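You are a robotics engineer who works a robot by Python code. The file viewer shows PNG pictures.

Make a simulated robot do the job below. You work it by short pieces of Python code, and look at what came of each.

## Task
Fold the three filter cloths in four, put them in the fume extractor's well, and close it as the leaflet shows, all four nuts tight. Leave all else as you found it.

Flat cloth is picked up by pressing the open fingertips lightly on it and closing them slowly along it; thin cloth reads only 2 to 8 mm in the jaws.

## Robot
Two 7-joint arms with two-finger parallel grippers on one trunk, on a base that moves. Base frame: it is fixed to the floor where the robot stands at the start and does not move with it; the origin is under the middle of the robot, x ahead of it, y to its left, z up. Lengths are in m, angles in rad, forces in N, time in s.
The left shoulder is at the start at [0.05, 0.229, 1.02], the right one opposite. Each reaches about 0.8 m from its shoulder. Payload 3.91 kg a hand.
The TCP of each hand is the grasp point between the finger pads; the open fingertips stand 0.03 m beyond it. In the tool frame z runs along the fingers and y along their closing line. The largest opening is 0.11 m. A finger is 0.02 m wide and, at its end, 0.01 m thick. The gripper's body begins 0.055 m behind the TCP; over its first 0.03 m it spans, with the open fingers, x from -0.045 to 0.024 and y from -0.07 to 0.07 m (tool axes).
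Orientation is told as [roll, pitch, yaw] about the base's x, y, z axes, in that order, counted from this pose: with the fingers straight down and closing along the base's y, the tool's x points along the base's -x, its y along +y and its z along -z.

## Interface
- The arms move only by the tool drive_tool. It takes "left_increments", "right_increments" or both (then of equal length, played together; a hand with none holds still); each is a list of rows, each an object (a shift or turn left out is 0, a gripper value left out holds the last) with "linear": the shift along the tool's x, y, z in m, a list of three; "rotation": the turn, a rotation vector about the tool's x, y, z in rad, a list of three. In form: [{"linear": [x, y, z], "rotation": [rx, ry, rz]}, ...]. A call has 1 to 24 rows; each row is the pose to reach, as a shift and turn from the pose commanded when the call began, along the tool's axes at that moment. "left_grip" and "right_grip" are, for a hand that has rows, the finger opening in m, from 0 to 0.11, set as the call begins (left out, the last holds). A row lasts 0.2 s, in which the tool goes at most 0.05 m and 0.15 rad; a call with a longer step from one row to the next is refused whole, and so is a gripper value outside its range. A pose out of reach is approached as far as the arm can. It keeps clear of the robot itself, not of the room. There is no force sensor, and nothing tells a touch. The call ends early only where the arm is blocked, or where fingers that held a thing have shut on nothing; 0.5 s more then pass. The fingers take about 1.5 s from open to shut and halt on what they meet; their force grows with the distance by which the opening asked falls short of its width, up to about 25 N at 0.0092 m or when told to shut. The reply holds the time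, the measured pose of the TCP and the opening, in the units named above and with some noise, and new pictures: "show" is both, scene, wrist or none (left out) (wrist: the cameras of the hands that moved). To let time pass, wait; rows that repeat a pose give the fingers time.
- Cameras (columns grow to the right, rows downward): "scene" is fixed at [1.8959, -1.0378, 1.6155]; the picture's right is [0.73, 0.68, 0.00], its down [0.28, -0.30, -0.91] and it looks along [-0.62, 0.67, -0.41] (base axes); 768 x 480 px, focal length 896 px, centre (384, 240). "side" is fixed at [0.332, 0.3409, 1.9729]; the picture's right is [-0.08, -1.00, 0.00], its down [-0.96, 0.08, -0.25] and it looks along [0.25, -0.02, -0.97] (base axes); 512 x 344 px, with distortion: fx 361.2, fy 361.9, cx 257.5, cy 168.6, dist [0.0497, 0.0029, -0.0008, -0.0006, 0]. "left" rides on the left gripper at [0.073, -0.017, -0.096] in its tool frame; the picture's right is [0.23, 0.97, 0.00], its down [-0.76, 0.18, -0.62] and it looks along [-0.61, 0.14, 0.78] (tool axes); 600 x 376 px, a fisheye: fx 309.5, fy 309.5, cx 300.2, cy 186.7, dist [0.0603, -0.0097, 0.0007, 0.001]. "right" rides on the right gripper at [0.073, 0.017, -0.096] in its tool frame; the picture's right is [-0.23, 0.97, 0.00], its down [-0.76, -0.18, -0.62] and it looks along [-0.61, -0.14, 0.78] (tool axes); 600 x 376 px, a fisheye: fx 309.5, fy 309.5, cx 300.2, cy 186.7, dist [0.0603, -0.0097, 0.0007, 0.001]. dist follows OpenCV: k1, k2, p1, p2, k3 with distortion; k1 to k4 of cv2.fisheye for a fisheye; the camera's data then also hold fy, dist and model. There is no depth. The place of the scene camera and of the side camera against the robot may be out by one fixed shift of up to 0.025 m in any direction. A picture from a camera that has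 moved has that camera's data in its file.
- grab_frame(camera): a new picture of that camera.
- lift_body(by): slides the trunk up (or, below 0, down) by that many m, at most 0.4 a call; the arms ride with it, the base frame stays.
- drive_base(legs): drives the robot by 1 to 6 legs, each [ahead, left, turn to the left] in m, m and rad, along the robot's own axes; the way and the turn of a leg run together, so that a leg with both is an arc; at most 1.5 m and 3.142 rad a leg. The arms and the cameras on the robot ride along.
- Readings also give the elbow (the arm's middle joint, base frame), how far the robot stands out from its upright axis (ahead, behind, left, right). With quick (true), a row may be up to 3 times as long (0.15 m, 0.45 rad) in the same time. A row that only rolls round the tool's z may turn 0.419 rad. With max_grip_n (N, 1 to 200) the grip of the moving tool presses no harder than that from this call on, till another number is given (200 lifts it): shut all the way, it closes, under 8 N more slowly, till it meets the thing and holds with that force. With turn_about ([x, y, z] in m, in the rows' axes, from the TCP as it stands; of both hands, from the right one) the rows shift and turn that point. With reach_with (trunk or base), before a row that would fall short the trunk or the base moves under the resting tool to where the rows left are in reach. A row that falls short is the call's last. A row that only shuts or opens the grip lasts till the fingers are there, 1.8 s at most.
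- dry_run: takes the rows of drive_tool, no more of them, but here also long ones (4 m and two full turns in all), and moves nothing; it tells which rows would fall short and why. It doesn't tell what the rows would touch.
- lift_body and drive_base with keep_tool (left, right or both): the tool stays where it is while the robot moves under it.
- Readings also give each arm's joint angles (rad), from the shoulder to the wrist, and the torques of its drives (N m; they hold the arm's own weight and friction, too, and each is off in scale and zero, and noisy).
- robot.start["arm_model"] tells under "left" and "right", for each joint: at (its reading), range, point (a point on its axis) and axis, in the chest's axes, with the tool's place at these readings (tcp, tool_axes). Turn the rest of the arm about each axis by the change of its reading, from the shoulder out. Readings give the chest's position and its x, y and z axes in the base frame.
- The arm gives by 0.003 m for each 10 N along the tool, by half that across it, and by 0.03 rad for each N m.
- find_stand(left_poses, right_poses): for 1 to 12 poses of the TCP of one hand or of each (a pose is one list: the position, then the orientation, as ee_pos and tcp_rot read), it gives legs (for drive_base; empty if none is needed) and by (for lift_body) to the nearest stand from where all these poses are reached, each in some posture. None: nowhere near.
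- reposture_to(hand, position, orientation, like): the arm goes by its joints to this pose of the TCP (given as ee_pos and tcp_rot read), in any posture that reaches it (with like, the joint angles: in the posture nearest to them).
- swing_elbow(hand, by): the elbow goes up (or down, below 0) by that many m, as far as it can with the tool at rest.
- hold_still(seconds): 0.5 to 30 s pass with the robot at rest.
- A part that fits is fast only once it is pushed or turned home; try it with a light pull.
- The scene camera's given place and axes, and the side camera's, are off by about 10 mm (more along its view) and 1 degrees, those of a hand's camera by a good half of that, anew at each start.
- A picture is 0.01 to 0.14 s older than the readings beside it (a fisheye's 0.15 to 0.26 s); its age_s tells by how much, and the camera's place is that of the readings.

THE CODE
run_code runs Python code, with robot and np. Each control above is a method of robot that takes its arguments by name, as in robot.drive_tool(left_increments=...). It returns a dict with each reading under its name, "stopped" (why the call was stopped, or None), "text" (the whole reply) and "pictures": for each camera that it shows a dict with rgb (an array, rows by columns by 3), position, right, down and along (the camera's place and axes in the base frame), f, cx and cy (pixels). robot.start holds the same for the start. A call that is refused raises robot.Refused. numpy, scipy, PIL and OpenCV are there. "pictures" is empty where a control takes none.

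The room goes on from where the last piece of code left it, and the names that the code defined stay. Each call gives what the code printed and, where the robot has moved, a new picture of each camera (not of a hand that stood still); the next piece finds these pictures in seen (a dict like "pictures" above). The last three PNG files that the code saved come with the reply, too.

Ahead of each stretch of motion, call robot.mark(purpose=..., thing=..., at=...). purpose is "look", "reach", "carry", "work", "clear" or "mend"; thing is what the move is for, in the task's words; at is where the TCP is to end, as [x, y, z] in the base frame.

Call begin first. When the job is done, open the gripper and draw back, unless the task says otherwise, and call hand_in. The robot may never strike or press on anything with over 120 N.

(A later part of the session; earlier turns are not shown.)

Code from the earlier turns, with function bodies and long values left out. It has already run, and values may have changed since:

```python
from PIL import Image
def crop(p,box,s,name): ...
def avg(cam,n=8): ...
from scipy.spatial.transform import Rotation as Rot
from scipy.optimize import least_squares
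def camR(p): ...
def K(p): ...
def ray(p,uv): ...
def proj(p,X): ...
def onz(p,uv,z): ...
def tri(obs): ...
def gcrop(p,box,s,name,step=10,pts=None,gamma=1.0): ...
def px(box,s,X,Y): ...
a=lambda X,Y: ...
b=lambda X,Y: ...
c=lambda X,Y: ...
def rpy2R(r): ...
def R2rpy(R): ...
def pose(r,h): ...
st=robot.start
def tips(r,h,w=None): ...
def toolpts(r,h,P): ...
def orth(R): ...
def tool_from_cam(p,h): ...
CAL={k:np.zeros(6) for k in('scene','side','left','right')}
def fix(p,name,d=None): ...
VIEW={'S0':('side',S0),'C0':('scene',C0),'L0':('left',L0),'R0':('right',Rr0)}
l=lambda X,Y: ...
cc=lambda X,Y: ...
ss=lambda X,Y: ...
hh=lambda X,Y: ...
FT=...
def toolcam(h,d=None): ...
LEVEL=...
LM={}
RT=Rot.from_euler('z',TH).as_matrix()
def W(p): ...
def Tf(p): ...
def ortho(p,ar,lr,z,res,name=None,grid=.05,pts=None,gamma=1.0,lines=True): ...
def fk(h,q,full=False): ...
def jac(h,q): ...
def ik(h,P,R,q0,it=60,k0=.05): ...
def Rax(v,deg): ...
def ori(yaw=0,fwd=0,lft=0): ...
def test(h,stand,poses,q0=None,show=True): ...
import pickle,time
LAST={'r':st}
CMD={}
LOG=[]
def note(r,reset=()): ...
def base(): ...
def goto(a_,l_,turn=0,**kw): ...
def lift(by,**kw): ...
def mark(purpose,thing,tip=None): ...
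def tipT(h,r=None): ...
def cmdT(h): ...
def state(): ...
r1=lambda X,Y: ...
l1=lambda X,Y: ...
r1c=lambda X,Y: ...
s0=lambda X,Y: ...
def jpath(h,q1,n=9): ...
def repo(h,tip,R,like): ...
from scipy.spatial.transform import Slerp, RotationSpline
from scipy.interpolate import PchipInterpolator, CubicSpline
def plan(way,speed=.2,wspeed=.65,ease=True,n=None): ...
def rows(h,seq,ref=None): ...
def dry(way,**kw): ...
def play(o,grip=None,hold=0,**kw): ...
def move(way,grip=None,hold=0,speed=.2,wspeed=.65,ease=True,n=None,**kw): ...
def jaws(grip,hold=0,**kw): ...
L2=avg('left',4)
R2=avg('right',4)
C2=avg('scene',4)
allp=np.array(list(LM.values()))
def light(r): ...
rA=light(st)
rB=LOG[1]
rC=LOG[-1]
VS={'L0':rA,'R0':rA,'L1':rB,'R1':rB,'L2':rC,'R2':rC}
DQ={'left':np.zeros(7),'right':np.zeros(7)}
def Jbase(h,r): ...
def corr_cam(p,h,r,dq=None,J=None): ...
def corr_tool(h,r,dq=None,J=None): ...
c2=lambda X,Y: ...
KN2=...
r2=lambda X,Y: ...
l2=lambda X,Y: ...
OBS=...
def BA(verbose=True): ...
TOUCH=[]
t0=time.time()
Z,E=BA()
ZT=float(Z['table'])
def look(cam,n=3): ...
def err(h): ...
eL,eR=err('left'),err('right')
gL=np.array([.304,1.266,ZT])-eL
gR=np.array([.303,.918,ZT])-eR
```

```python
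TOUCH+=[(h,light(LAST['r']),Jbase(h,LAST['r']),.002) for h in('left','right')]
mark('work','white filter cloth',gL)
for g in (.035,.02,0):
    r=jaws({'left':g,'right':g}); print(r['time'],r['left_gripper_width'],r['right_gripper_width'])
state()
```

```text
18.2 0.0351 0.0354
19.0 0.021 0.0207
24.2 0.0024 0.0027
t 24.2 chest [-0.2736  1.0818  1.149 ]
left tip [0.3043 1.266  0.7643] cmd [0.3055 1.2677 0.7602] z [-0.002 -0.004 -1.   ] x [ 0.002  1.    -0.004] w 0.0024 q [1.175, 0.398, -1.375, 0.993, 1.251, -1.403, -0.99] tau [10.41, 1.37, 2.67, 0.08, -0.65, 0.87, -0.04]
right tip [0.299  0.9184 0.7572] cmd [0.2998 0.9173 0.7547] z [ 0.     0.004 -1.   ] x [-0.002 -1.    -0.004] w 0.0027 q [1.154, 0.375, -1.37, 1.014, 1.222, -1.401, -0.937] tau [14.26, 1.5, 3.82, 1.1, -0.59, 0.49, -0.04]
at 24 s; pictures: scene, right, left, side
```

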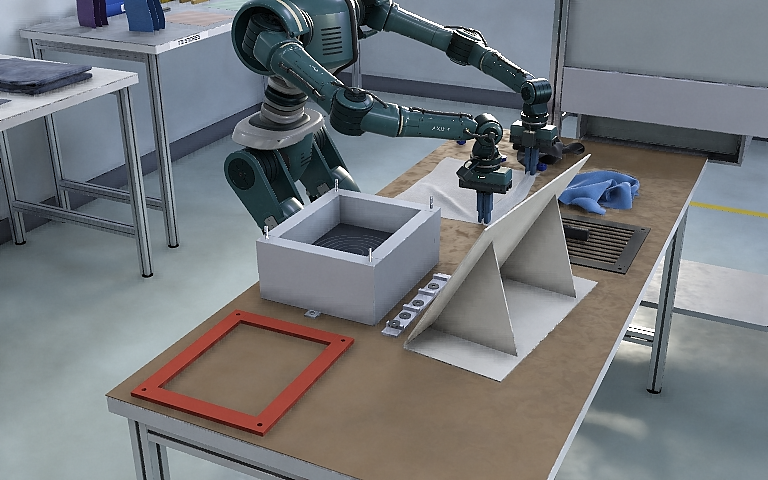

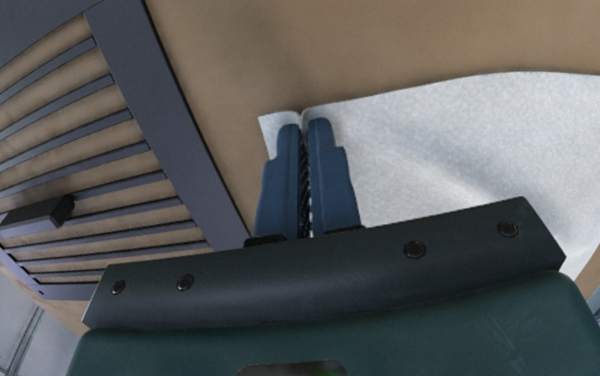

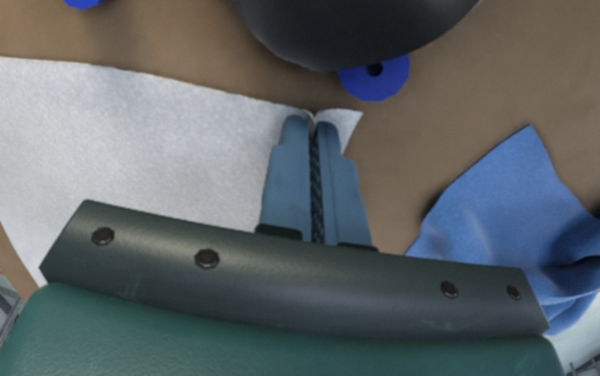

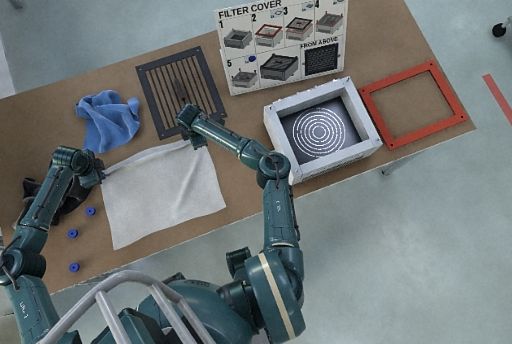

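```python
Lx=look('left'); Rx=look('right'); S=look('side')
def side_by(ims,name):
    ims=[Image.open(i) if isinstance(i,str) else i for i in ims]; ims=[i.copy() for i in ims]
    o=Image.new('RGB',(sum(i.width for i in ims),max(i.height for i in ims))); x=0
    for i in ims: o.paste(i,(x,0)); x+=i.width
    o.save(name)
gcrop(Lx,(250,80,390,220),5,'t1.jpg',step=20); gcrop(Rx,(230,80,370,220),5,'t2.jpg',step=20); side_by(['t1.jpg','t2.jpg'],'a.png')
ortho(S,(-.05,.45),(.75,1.45),ZT+.002,.0006,'b.png')
```

```text
at 24 s; pictures: a.png, b.png
```

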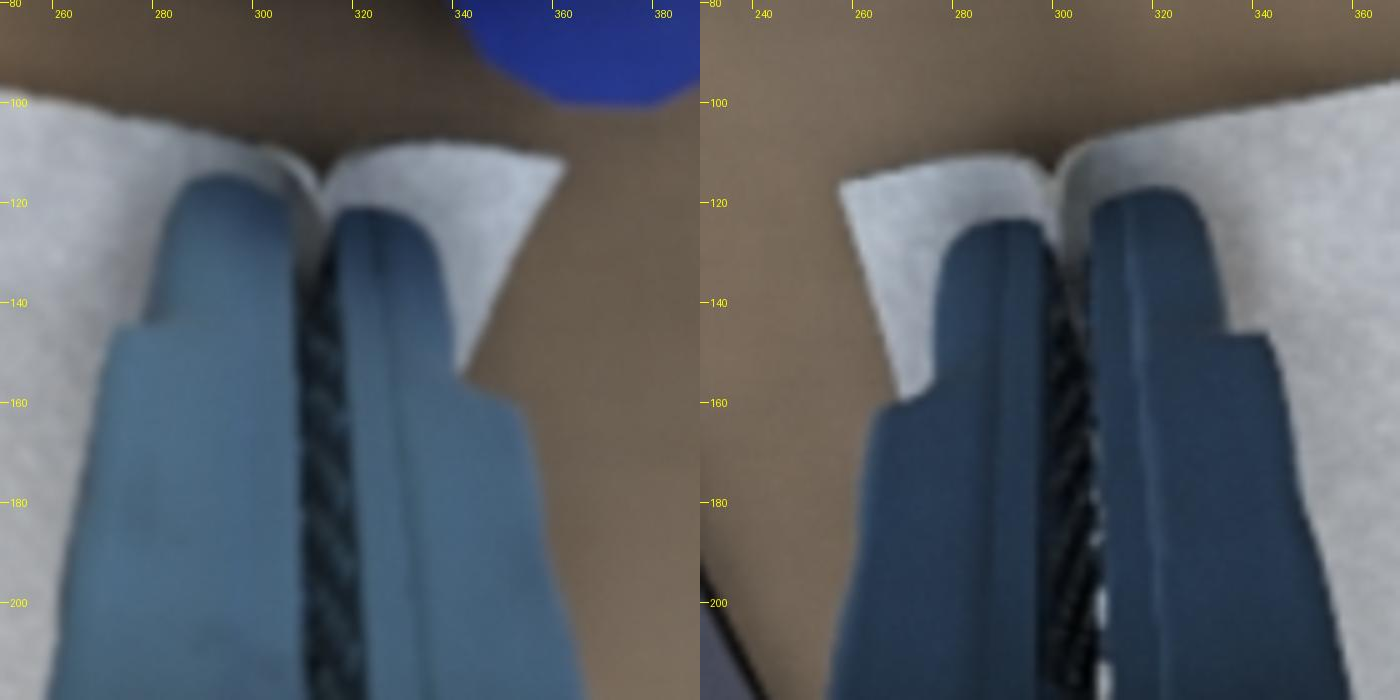

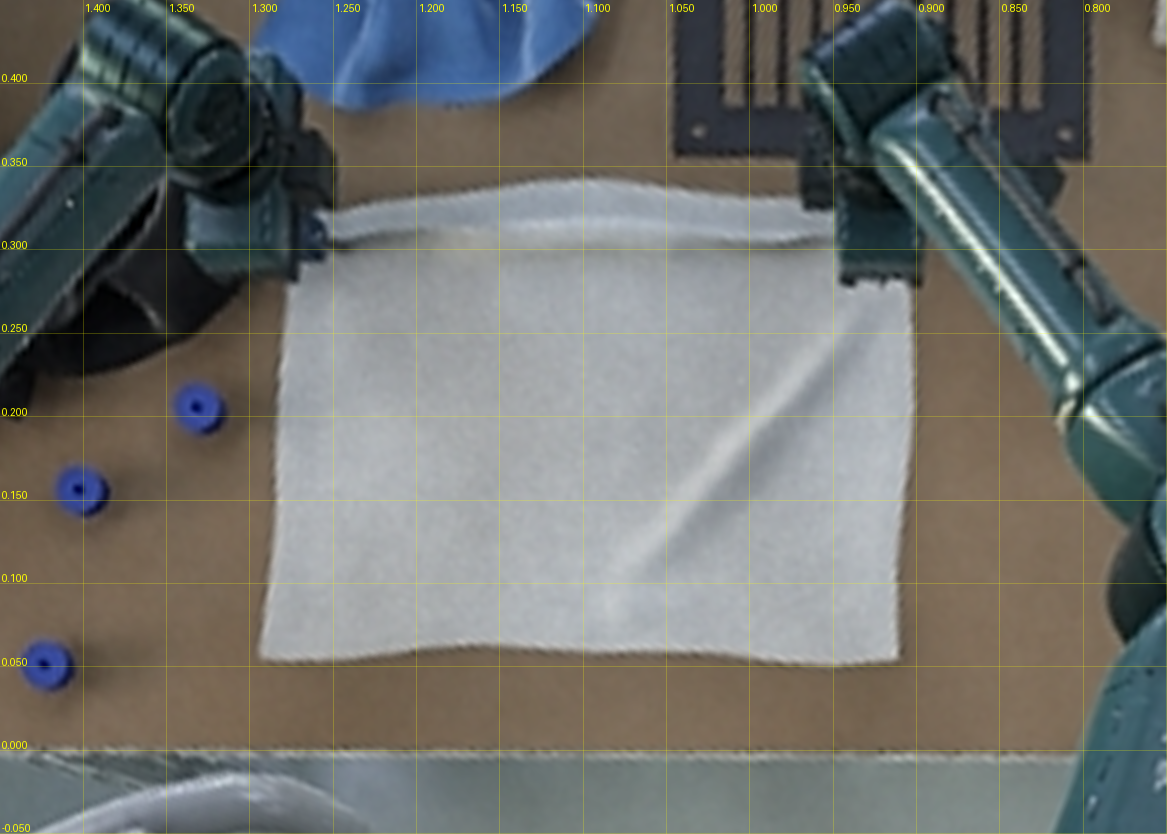

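```python
def arc(h,e,l0,l1,yaw,pts):
    n=len(pts); return [(np.array([a_,l0+(l1-l0)*(i+1)/n,ZT+z])-e,ori(yaw,f)) for i,(a_,z,f) in enumerate(pts)]
pts=[(.293,.035,3),(.255,.075,10),(.2,.09,20),(.145,.068,32),(.102,.024,42)]
way={'left':arc('left',eL,1.268,1.280,-90,pts),'right':arc('right',eR,.917,.927,90,pts)}
d=dry(way,speed=.1)
if 'short' not in d['text'].lower() or True: print({k:v for k,v in d.items() if k!='text'})
```

```text
15 rows: every row is in reach
{'stopped': None, 'every row is in reach': '', 'pictures': {}}
at 24 s; pictures: scene, side
```

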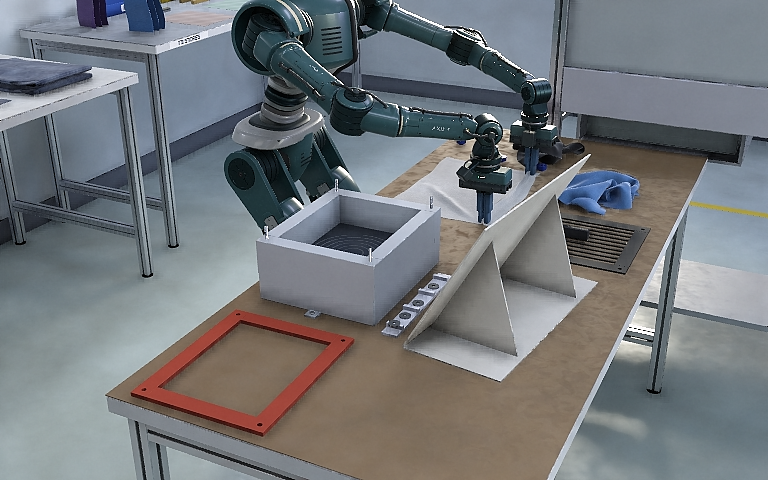

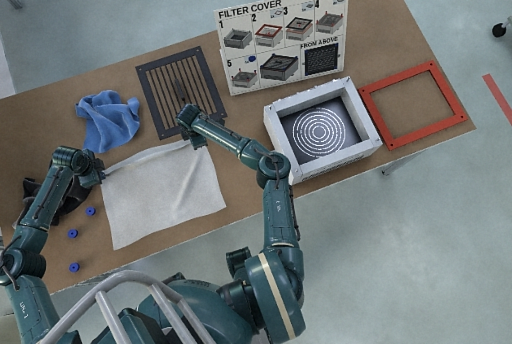

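```python
mark('work','white filter cloth',way['left'][-1][0])
r=move(way,speed=.1); state()
Lx=look('left'); Rx=look('right'); S=look('side')
ortho(S,(-.05,.45),(.75,1.45),ZT+.002,.0006,'b.png')
```

```text
t 27.7 chest [-0.2717  1.0821  1.1489]
left tip [0.1031 1.2815 0.7842] cmd [0.1035 1.2817 0.7842] z [ 0.669 -0.003 -0.743] x [ 0.     1.    -0.004] w 0.0024 q [0.752, 1.035, -1.6, 2.356, -0.007, -1.316, 0.017] tau [4.95, 4.84, 2.93, 2.26, -0.46, -0.67, -0.09]
right tip [0.0987 0.9274 0.7789] cmd [0.0988 0.9263 0.7787] z [ 0.668  0.001 -0.745] x [-0.002 -1.    -0.003] w 0.0027 q [0.798, 0.86, -1.677, 2.325, -0.016, -1.463, 0.077] tau [7.98, 3.31, 3.86, 4.02, -0.55, -0.48, -0.07]
at 28 s; pictures: scene, right, left, side, b.png
```

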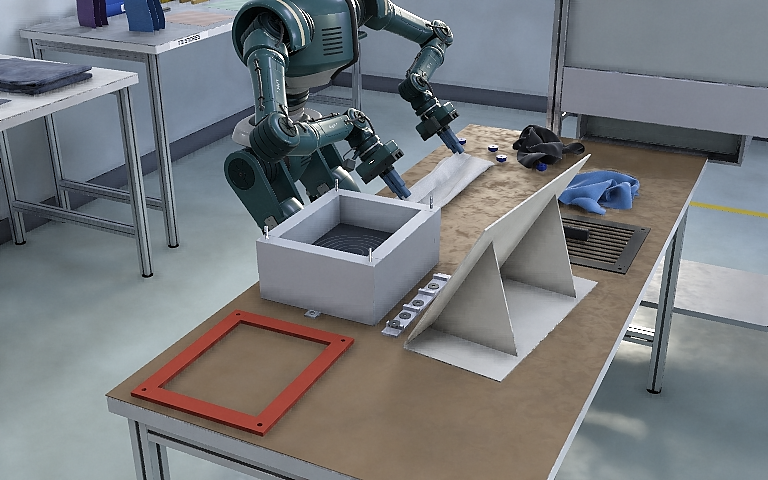

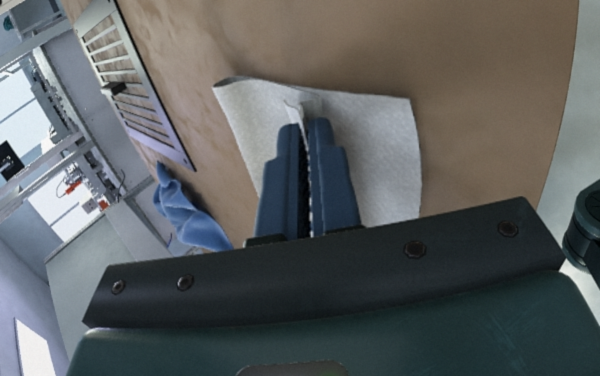

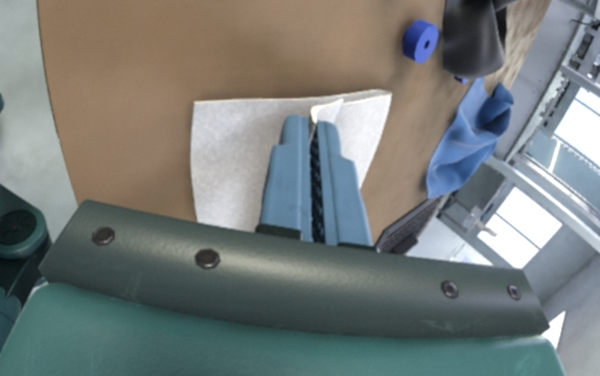

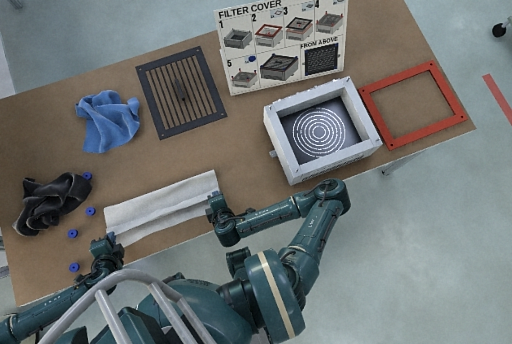

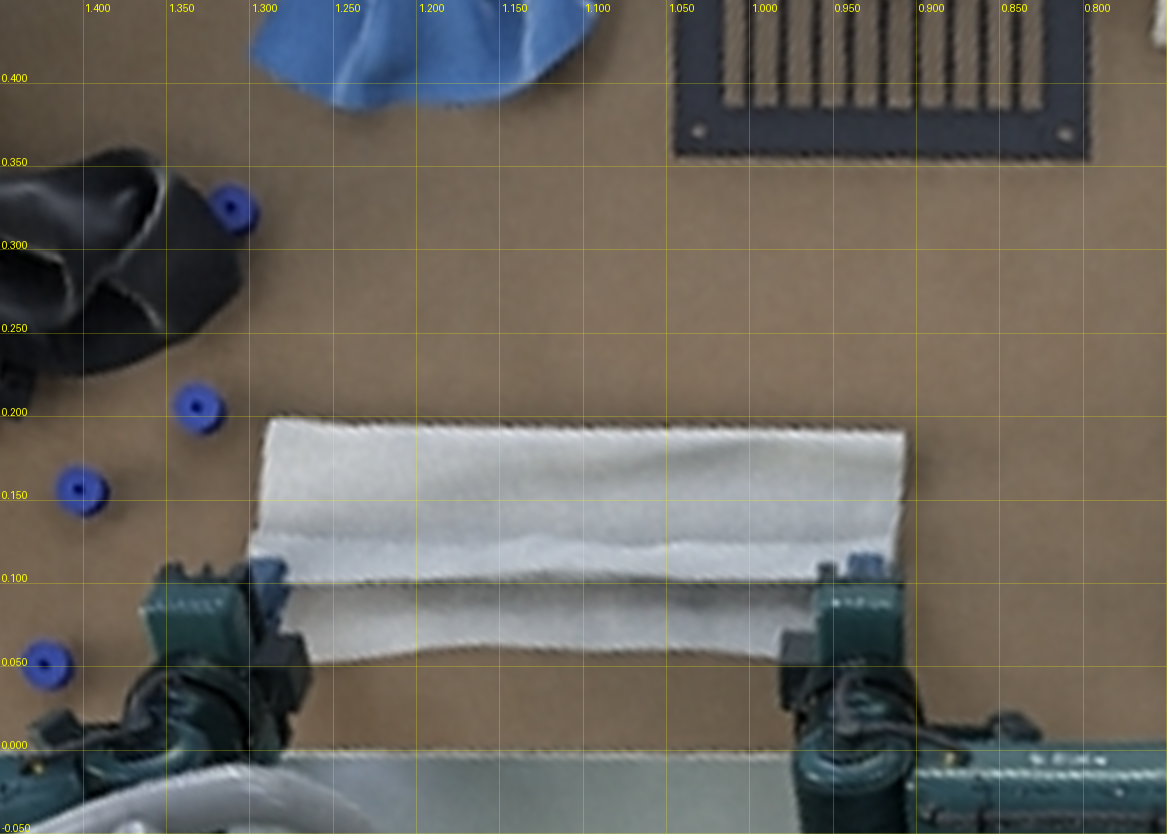

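```python
pl,_=cmdT('left'); pr,_=cmdT('right')
way={'left':[(pl+[-.006,0,.007],ori(-90,42)),(pl+[-.016,0,.016],ori(-90,40)),(pl+[-.04,0,.04],ori(-90,32)),(pl+[-.04,-.01,.10],ori(-70,15))],
     'right':[(pr+[-.006,0,.007],ori(90,42)),(pr+[-.016,0,.016],ori(90,40)),(pr+[-.04,0,.04],ori(90,32)),(pr+[-.04,-.03,.10],ori(70,15))]}
mark('clear','white filter cloth',way['left'][-1][0])
r=move(way,grip=.06,speed=.05); state()
S=look('side'); ortho(S,(-.05,.45),(.75,1.45),ZT+.002,.0006,'b.png')
```

```text
SHORT ['left', 'right'] time: 29.4
left_ee_pos: [0.4099, 0.785, 0.8397]
left_tcp_rot: [0.609, -0.002, -1.281]
left_gripper_width: 0.06
left_joint angles: [0.805, 1.084, -1.555, 2.51, 0.211, -1.428, -0.04]
left_joint torques: [4.73, 3.97, 2.71, 2.4, -0.52, -0.01, -0.05]
left_elbow: [0.175, 1.022, 1.0369]
left hand out of reach, approached as far as the arm can: row 6 (row 6: joint 4 at its end (1 is at the shoulder); short by 0.007 m and 0.035 rad)
right_ee_pos: [0.5038, 0.4422, 0.8403]
right_tcp_rot: [-0.581, 0.003, 1.862]
right_gripper_width: 0.0597
right_joint angles: [0.867, 0.885, -1.623, 2.496, 0.246, -1.606, 0.
t 29.4 chest [-0.2719  1.0821  1.1499]
left tip [0.0687 1.2815 0.8151] cmd [0.0687 1.2815 0.8151] z [ 0.572 -0.003 -0.82 ] x [ 0.002  1.    -0.002] w 0.06 q [0.805, 1.084, -1.555, 2.51, 0.211, -1.428, -0.04] tau [4.73, 3.97, 2.71, 2.4, -0.52, -0.01, -0.05]
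right tip [0.0592 0.9262 0.8152] cmd [0.0592 0.9262 0.8152] z [ 0.549 -0.003 -0.836] x [-0.001 -1.     0.003] w 0.0597 q [0.867, 0.885, -1.623, 2.496, 0.246, -1.606, 0.042] tau [7.19, 1.99, 3.66, 4.17, -0.6, -0.1, -0.03]
at 29 s; pictures: scene, right, left, side, b.png
```

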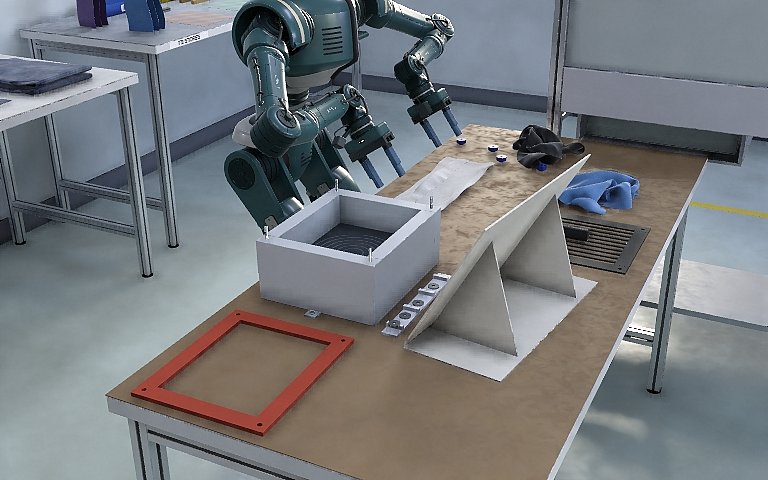

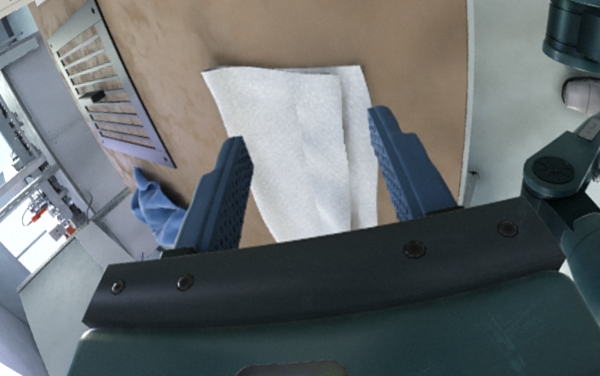

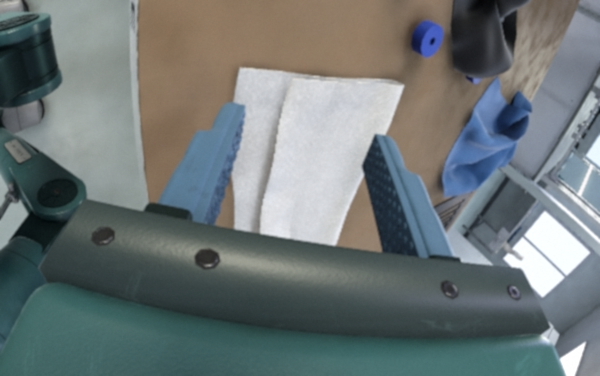

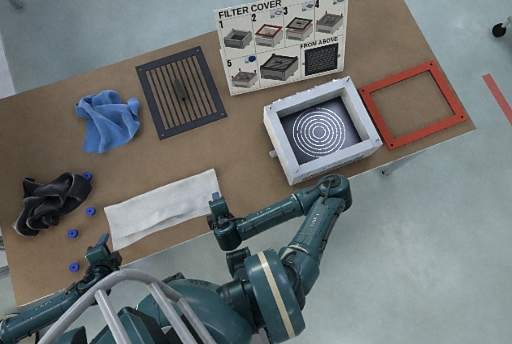

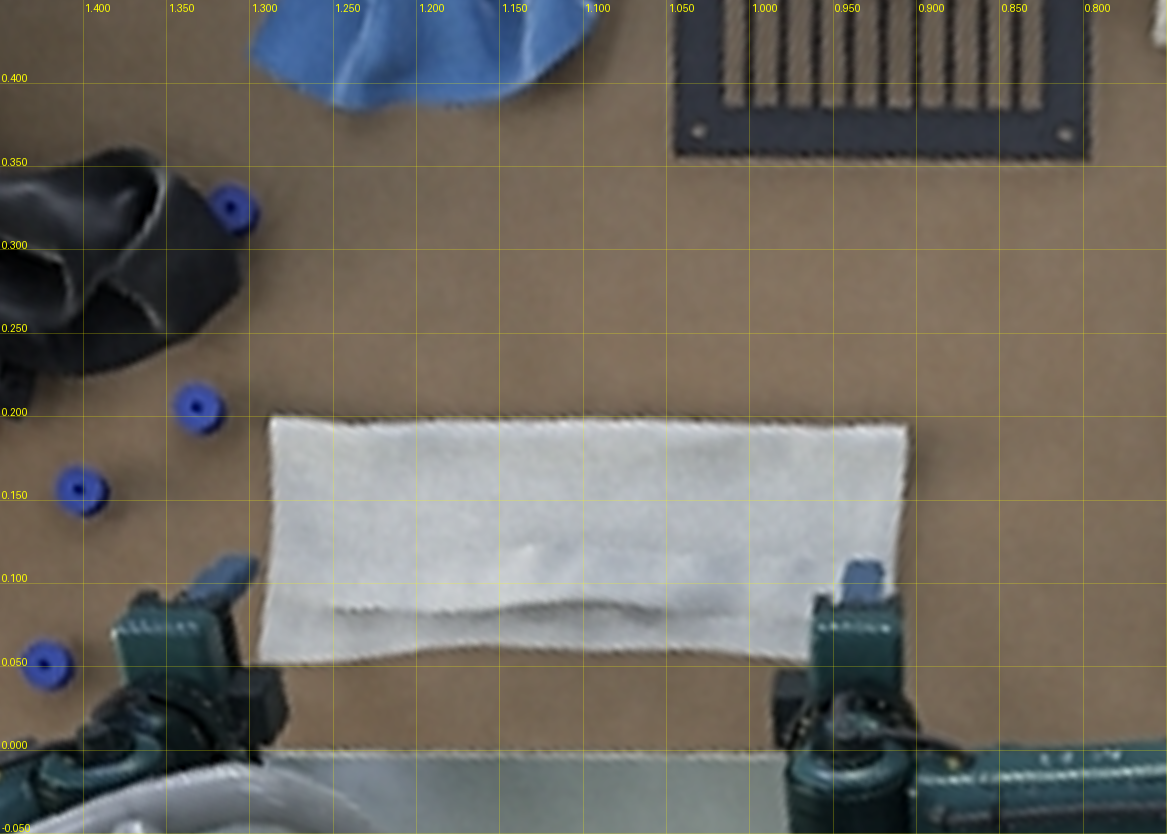

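```python
Lx=look('left'); Rx=look('right'); Cx=look('scene',6)
gcrop(Lx,(220,50,420,250),6,'a.png',step=20,gamma=2.2); gcrop(Rx,(190,50,390,250),6,'b.png',step=20,gamma=2.2)
gcrop(Cx,(390,145,510,220),10,'c.png',step=20,gamma=2.2)
```

```text
at 29 s; pictures: a.png, b.png, c.png
```

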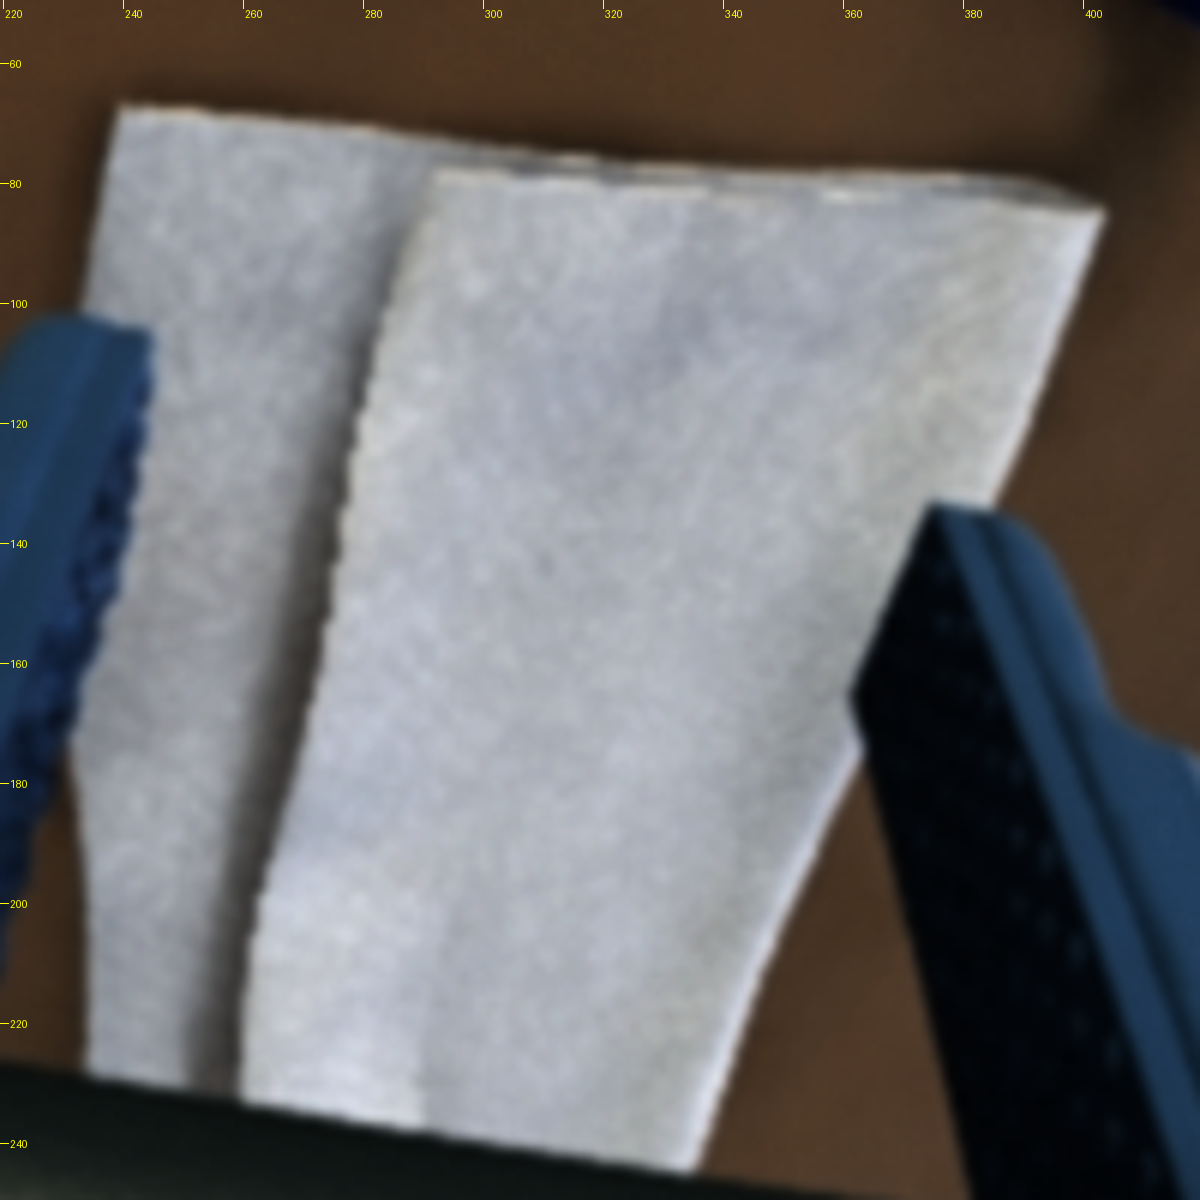

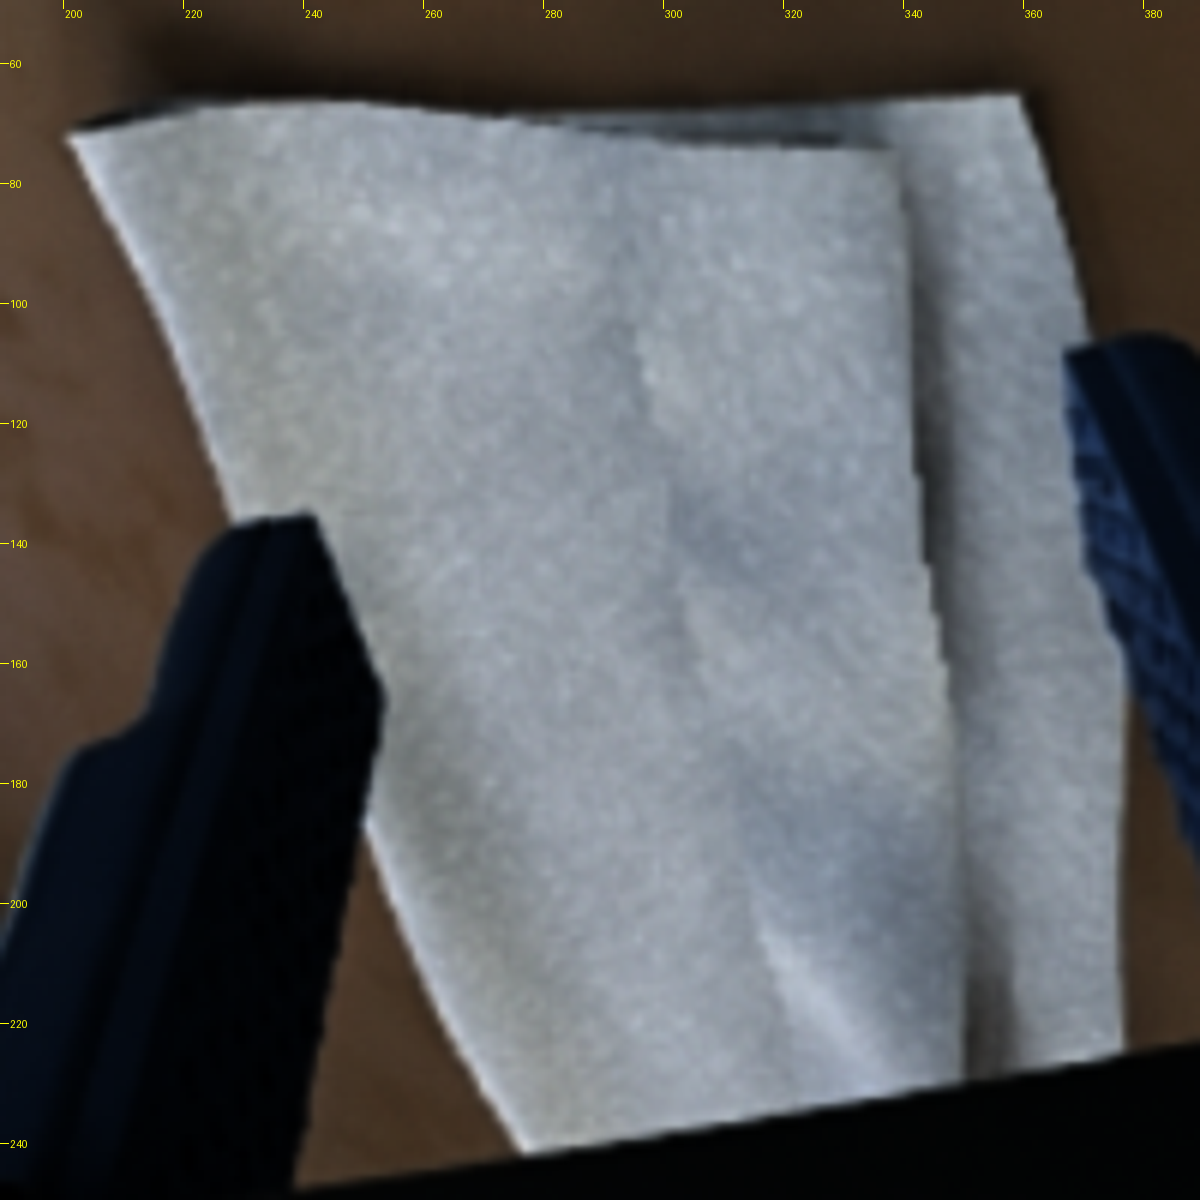

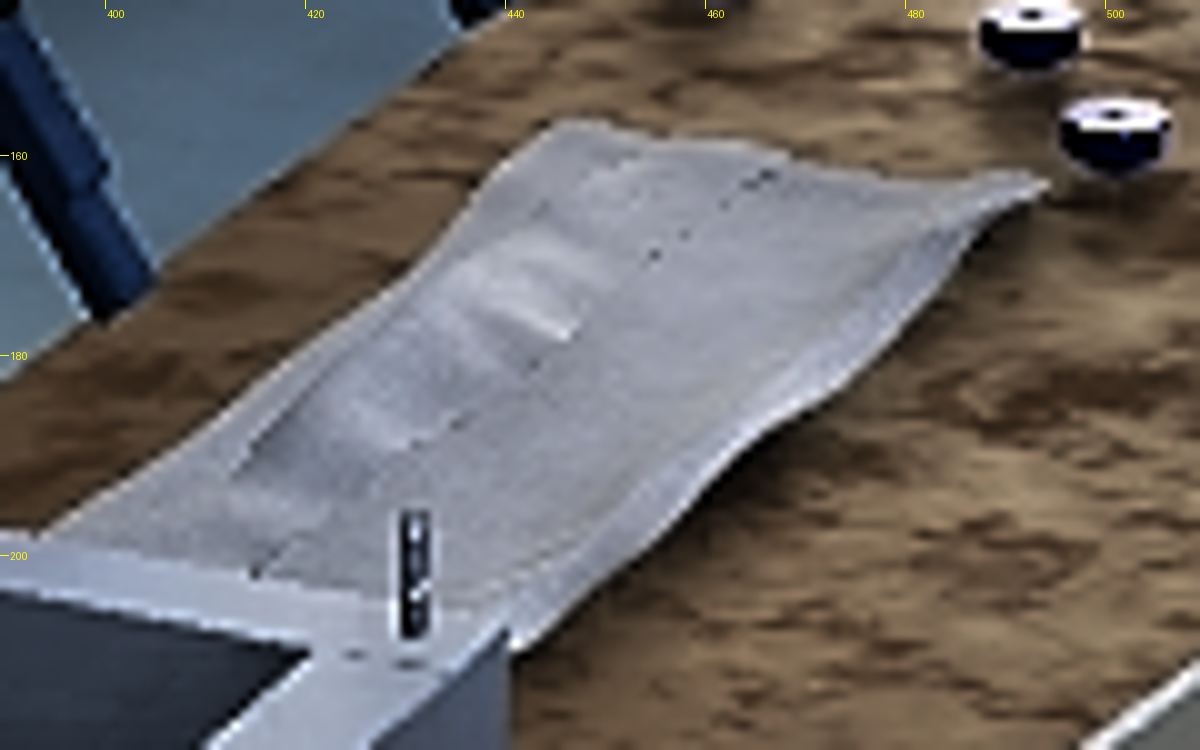

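```python
def ok(way,**kw):
    o=plan(way,**{k:v for k,v in kw.items() if k in('speed','wspeed','ease','n')}); N=len(next(iter(o.values()))); idx=np.unique(np.linspace(0,N-1,min(N,24)).round().astype(int))
    r=robot.dry_run(**{h+'_increments':rows(h,[o[h][i] for i in idx]) for h in o})
    if 'every row is in reach' in r['text']: return True
    print('DRY',N,r['text']); return False
def go(way,**kw):
    if not ok(way,**kw): raise RuntimeError('not in reach')
    return move(way,**kw)
gL=np.array([.194,1.271,ZT+.002])-eL; gR=np.array([.189,.924,ZT+.002])-eR
mark('mend','white filter cloth',gL)
r=go({'left':[(gL+[-.04,0,.055],ori(-90,10)),(gL+[0,0,.025],ori(-90,-3)),(gL,ori(-90,-3))],'right':[(gR+[-.04,0,.055],ori(90,10)),(gR+[0,0,.025],ori(90,-3)),(gR,ori(90,-3))]},grip=.04,speed=.12)
state()
```

```text
t 31.4 chest [-0.2725  1.082   1.1499]
left tip [0.196  1.2731 0.764 ] cmd [0.1955 1.2727 0.7622] z [-0.051  0.    -0.999] x [0.002 1.    0.   ] w 0.0396 q [1.08, 0.67, -1.396, 1.555, 1.23, -1.463, -0.702] tau [8.24, 1.45, 3.36, 0.95, -0.12, 0.27, 0.0]
right tip [0.1856 0.9241 0.7579] cmd [0.1858 0.9233 0.7567] z [-0.058  0.007 -0.998] x [-0.003 -1.    -0.007] w 0.0396 q [1.061, 0.613, -1.4, 1.571, 1.208, -1.471, -0.623] tau [11.64, 1.25, 4.77, 2.81, 0.01, -0.03, 0.03]
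at 31 s; pictures: scene, right, left, side
```

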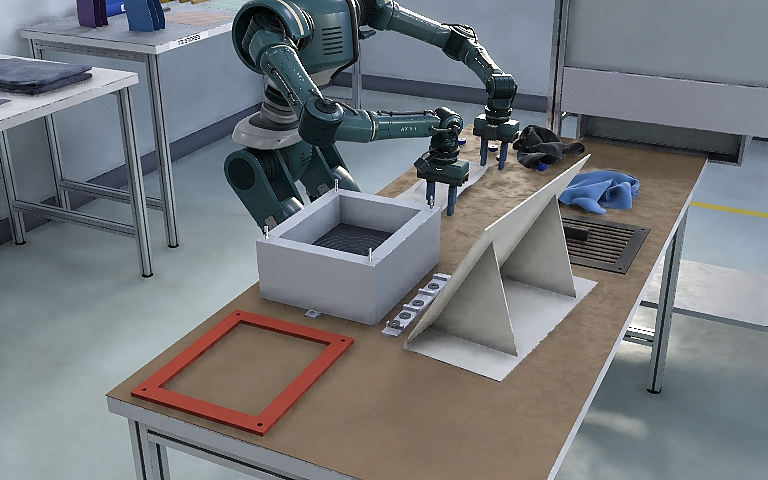

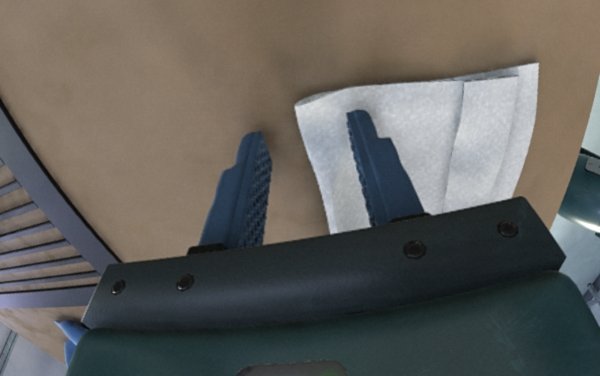

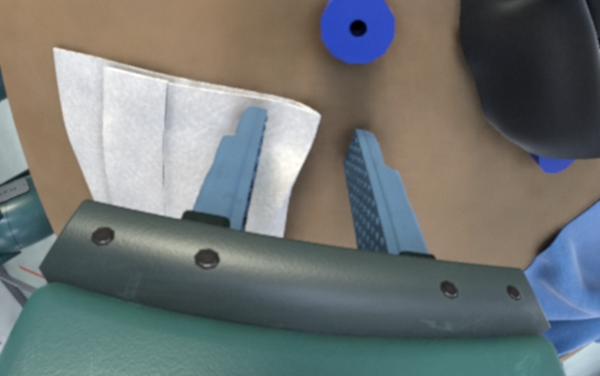

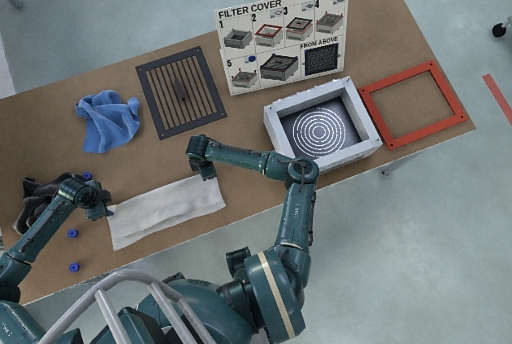

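```python
r=jaws({'left':0,'right':0}); state()
Lx=look('left'); Rx=look('right')
gcrop(Lx,(200,60,390,220),4,'t1.jpg',step=20); gcrop(Rx,(230,60,420,220),4,'t2.jpg',step=20); side_by(['t1.jpg','t2.jpg'],'a.png')
```

```text
t 32.4 chest [-0.2727  1.082   1.1497]
left tip [0.1966 1.2723 0.7649] cmd [0.1955 1.2727 0.7622] z [-0.052  0.005 -0.999] x [0.002 1.    0.005] w 0.0018 q [1.084, 0.663, -1.396, 1.552, 1.23, -1.471, -0.698] tau [7.77, 2.49, 2.7, 0.96, -0.17, -0.12, -0.04]
right tip [0.1847 0.9238 0.7584] cmd [0.1858 0.9233 0.7567] z [-0.061  0.007 -0.998] x [-0.003 -1.    -0.007] w 0.0015 q [1.061, 0.613, -1.398, 1.573, 1.211, -1.475, -0.623] tau [11.6, 1.91, 4.69, 1.92, -0.43, 0.41, 0.0]
at 32 s; pictures: scene, right, left, side, a.png
```

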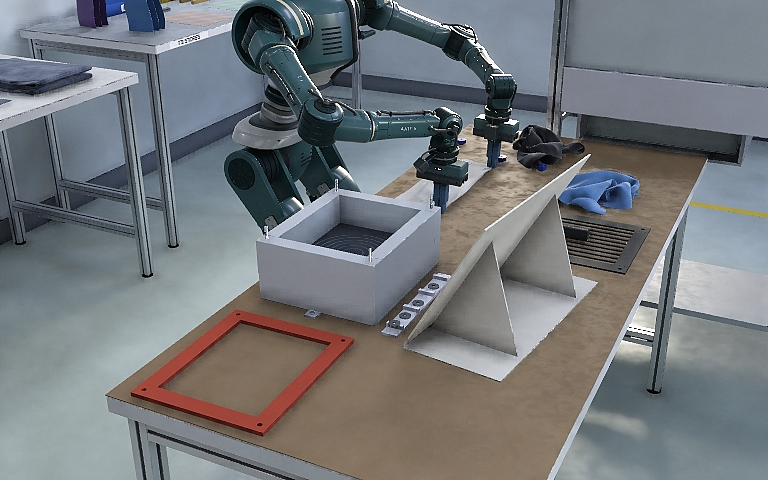

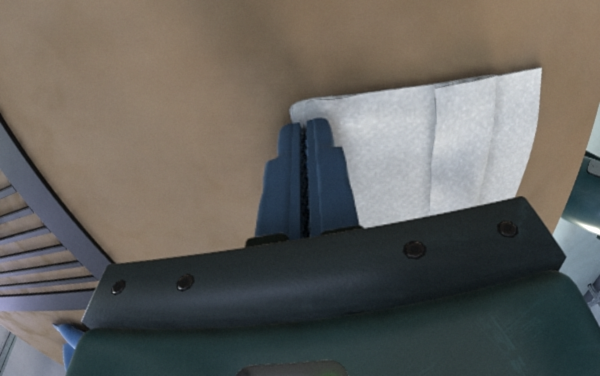

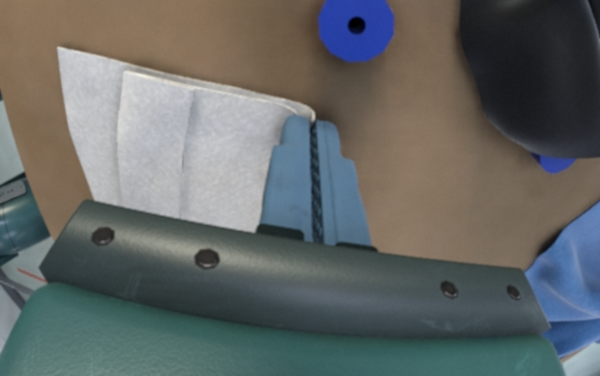

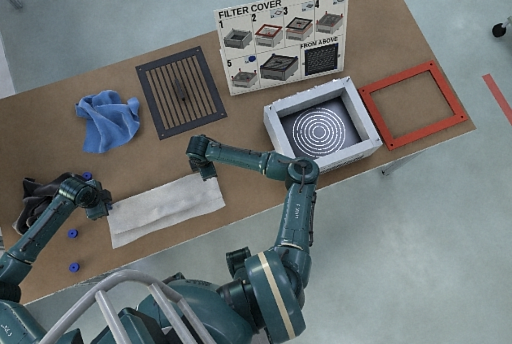

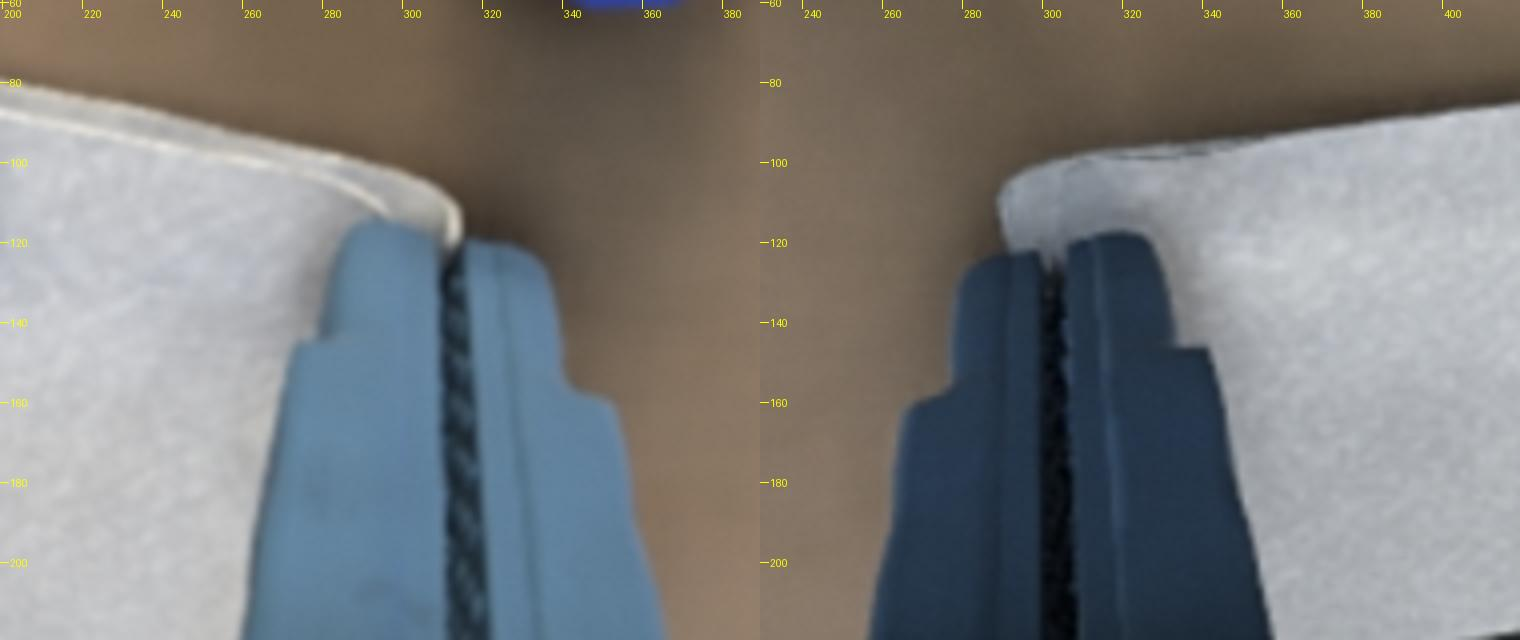

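```python
pl,_=cmdT('left'); pr,_=cmdT('right')
r=go({'left':[(pl+[-.01,0,.06],ori(-90,0)),(pl+[-.06,.001,.18],ori(-90,0))],'right':[(pr+[-.01,0,.06],ori(90,0)),(pr+[-.055,-.001,.18],ori(90,0))]},speed=.12)
state()
Cx=look('scene',4); gcrop(Cx,(380,70,520,220),7,'c.png',step=20,gamma=1.5)
```

```text
t 34.6 chest [-0.2717  1.082   1.149 ]
left tip [0.1361 1.2741 0.9424] cmd [0.1355 1.2737 0.9422] z [-0.002  0.003 -1.   ] x [-0.001  1.     0.003] w 0.0018 q [1.323, 0.841, -1.229, 2.009, 1.487, -1.784, -0.44] tau [8.46, 0.85, 4.19, 0.2, -0.01, -0.21, -0.05]
right tip [0.1308 0.9226 0.9371] cmd [0.1308 0.9223 0.9367] z [-0.004  0.002 -1.   ] x [-0.001 -1.    -0.002] w 0.0015 q [1.304, 0.757, -1.229, 2.016, 1.466, -1.792, -0.356] tau [12.21, 1.23, 5.77, 0.71, 0.03, -0.2, -0.01]
at 35 s; pictures: scene, right, left, side, c.png
```

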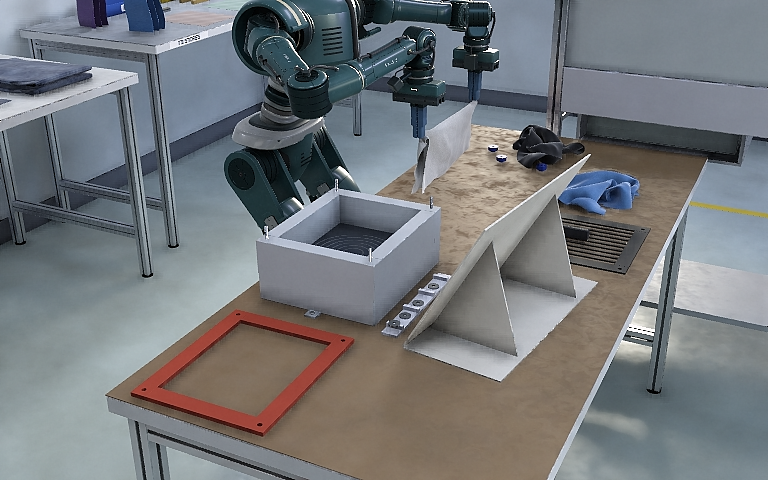

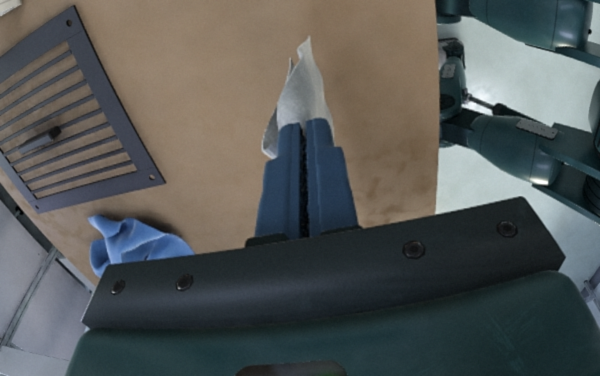

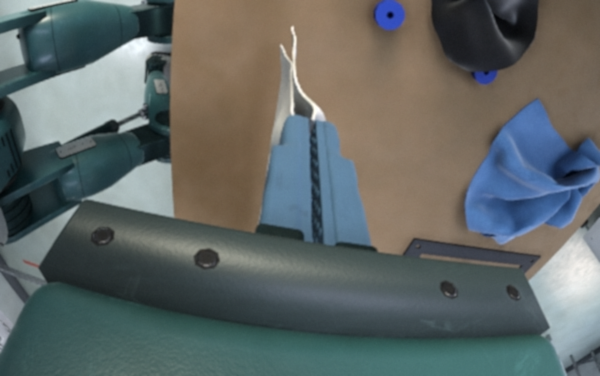

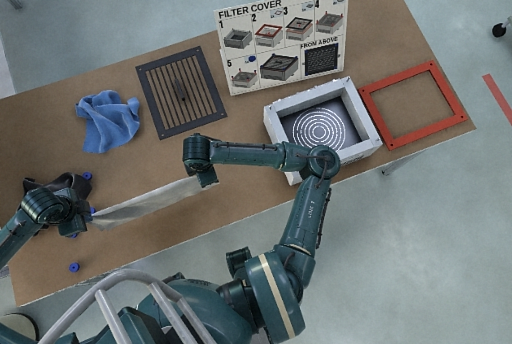

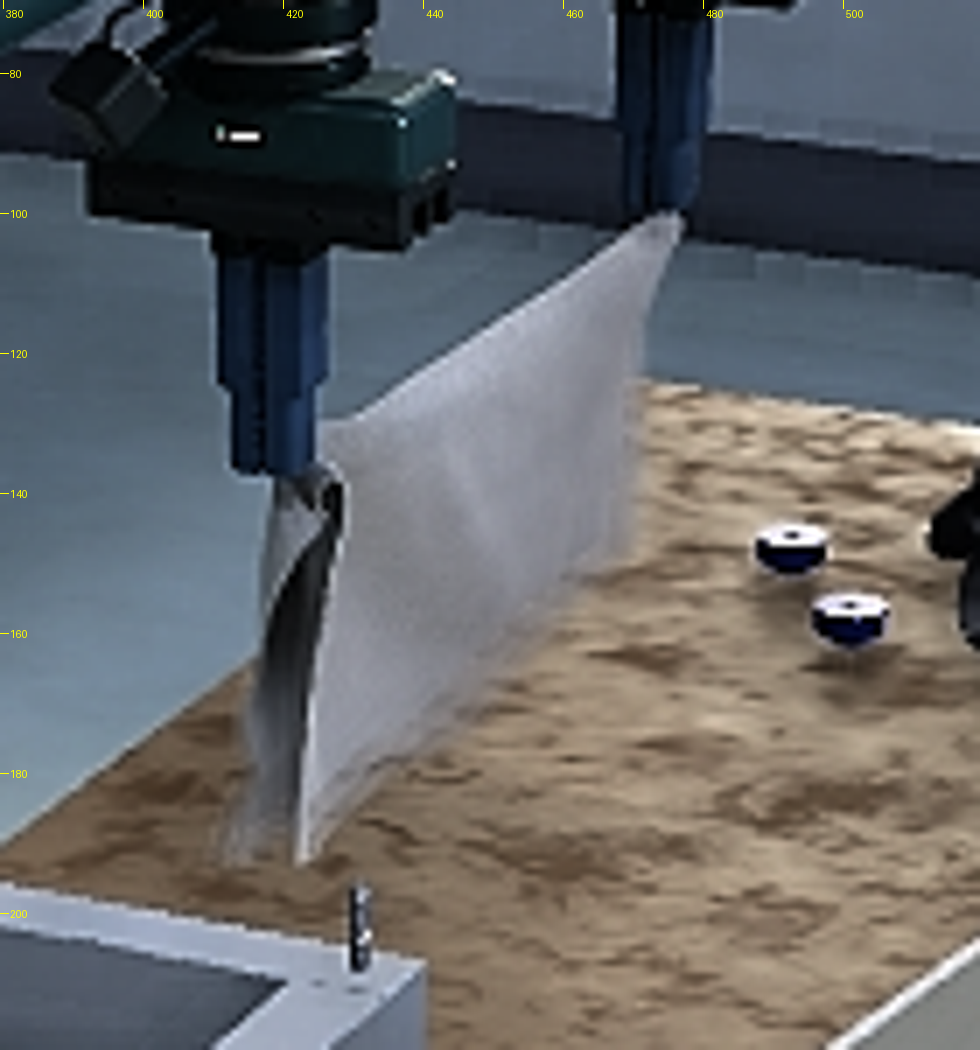

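```python
pts=[(.10,.176,0),(.108,.148,0),(.145,.103,-3),(.195,.052,-10),(.24,.021,-18),(.262,.012,-22)]
way={'left':arc('left',eL,1.268,1.262,-90,pts),'right':arc('right',eR,.919,.913,90,pts)}
mark('mend','white filter cloth',way['left'][-1][0])
r=go(way,speed=.08); state()
S=look('side',2); ortho(S,(-.05,.45),(.75,1.45),ZT+.002,.0006,'b.png')
```

```text
t 40.3 chest [-0.2718  1.082   1.1495]
left tip [0.2636 1.2641 0.7713] cmd [0.2635 1.2637 0.7722] z [-0.379  0.001 -0.925] x [-0.003  1.     0.002] w 0.0018 q [1.22, 0.187, -1.37, 0.555, 1.412, -1.712, -1.21] tau [12.65, 0.55, 1.88, 1.1, -0.01, -0.44, 0.02]
right tip [0.2588 0.9127 0.7658] cmd [0.2588 0.9123 0.7667] z [-0.377  0.    -0.926] x [-0.001 -1.     0.   ] w 0.0015 q [1.204, 0.195, -1.377, 0.606, 1.422, -1.7, -1.164] tau [17.14, 0.26, 2.92, 1.55, -0.08, -0.29, -0.04]
at 40 s; pictures: scene, right, left, side, b.png
```

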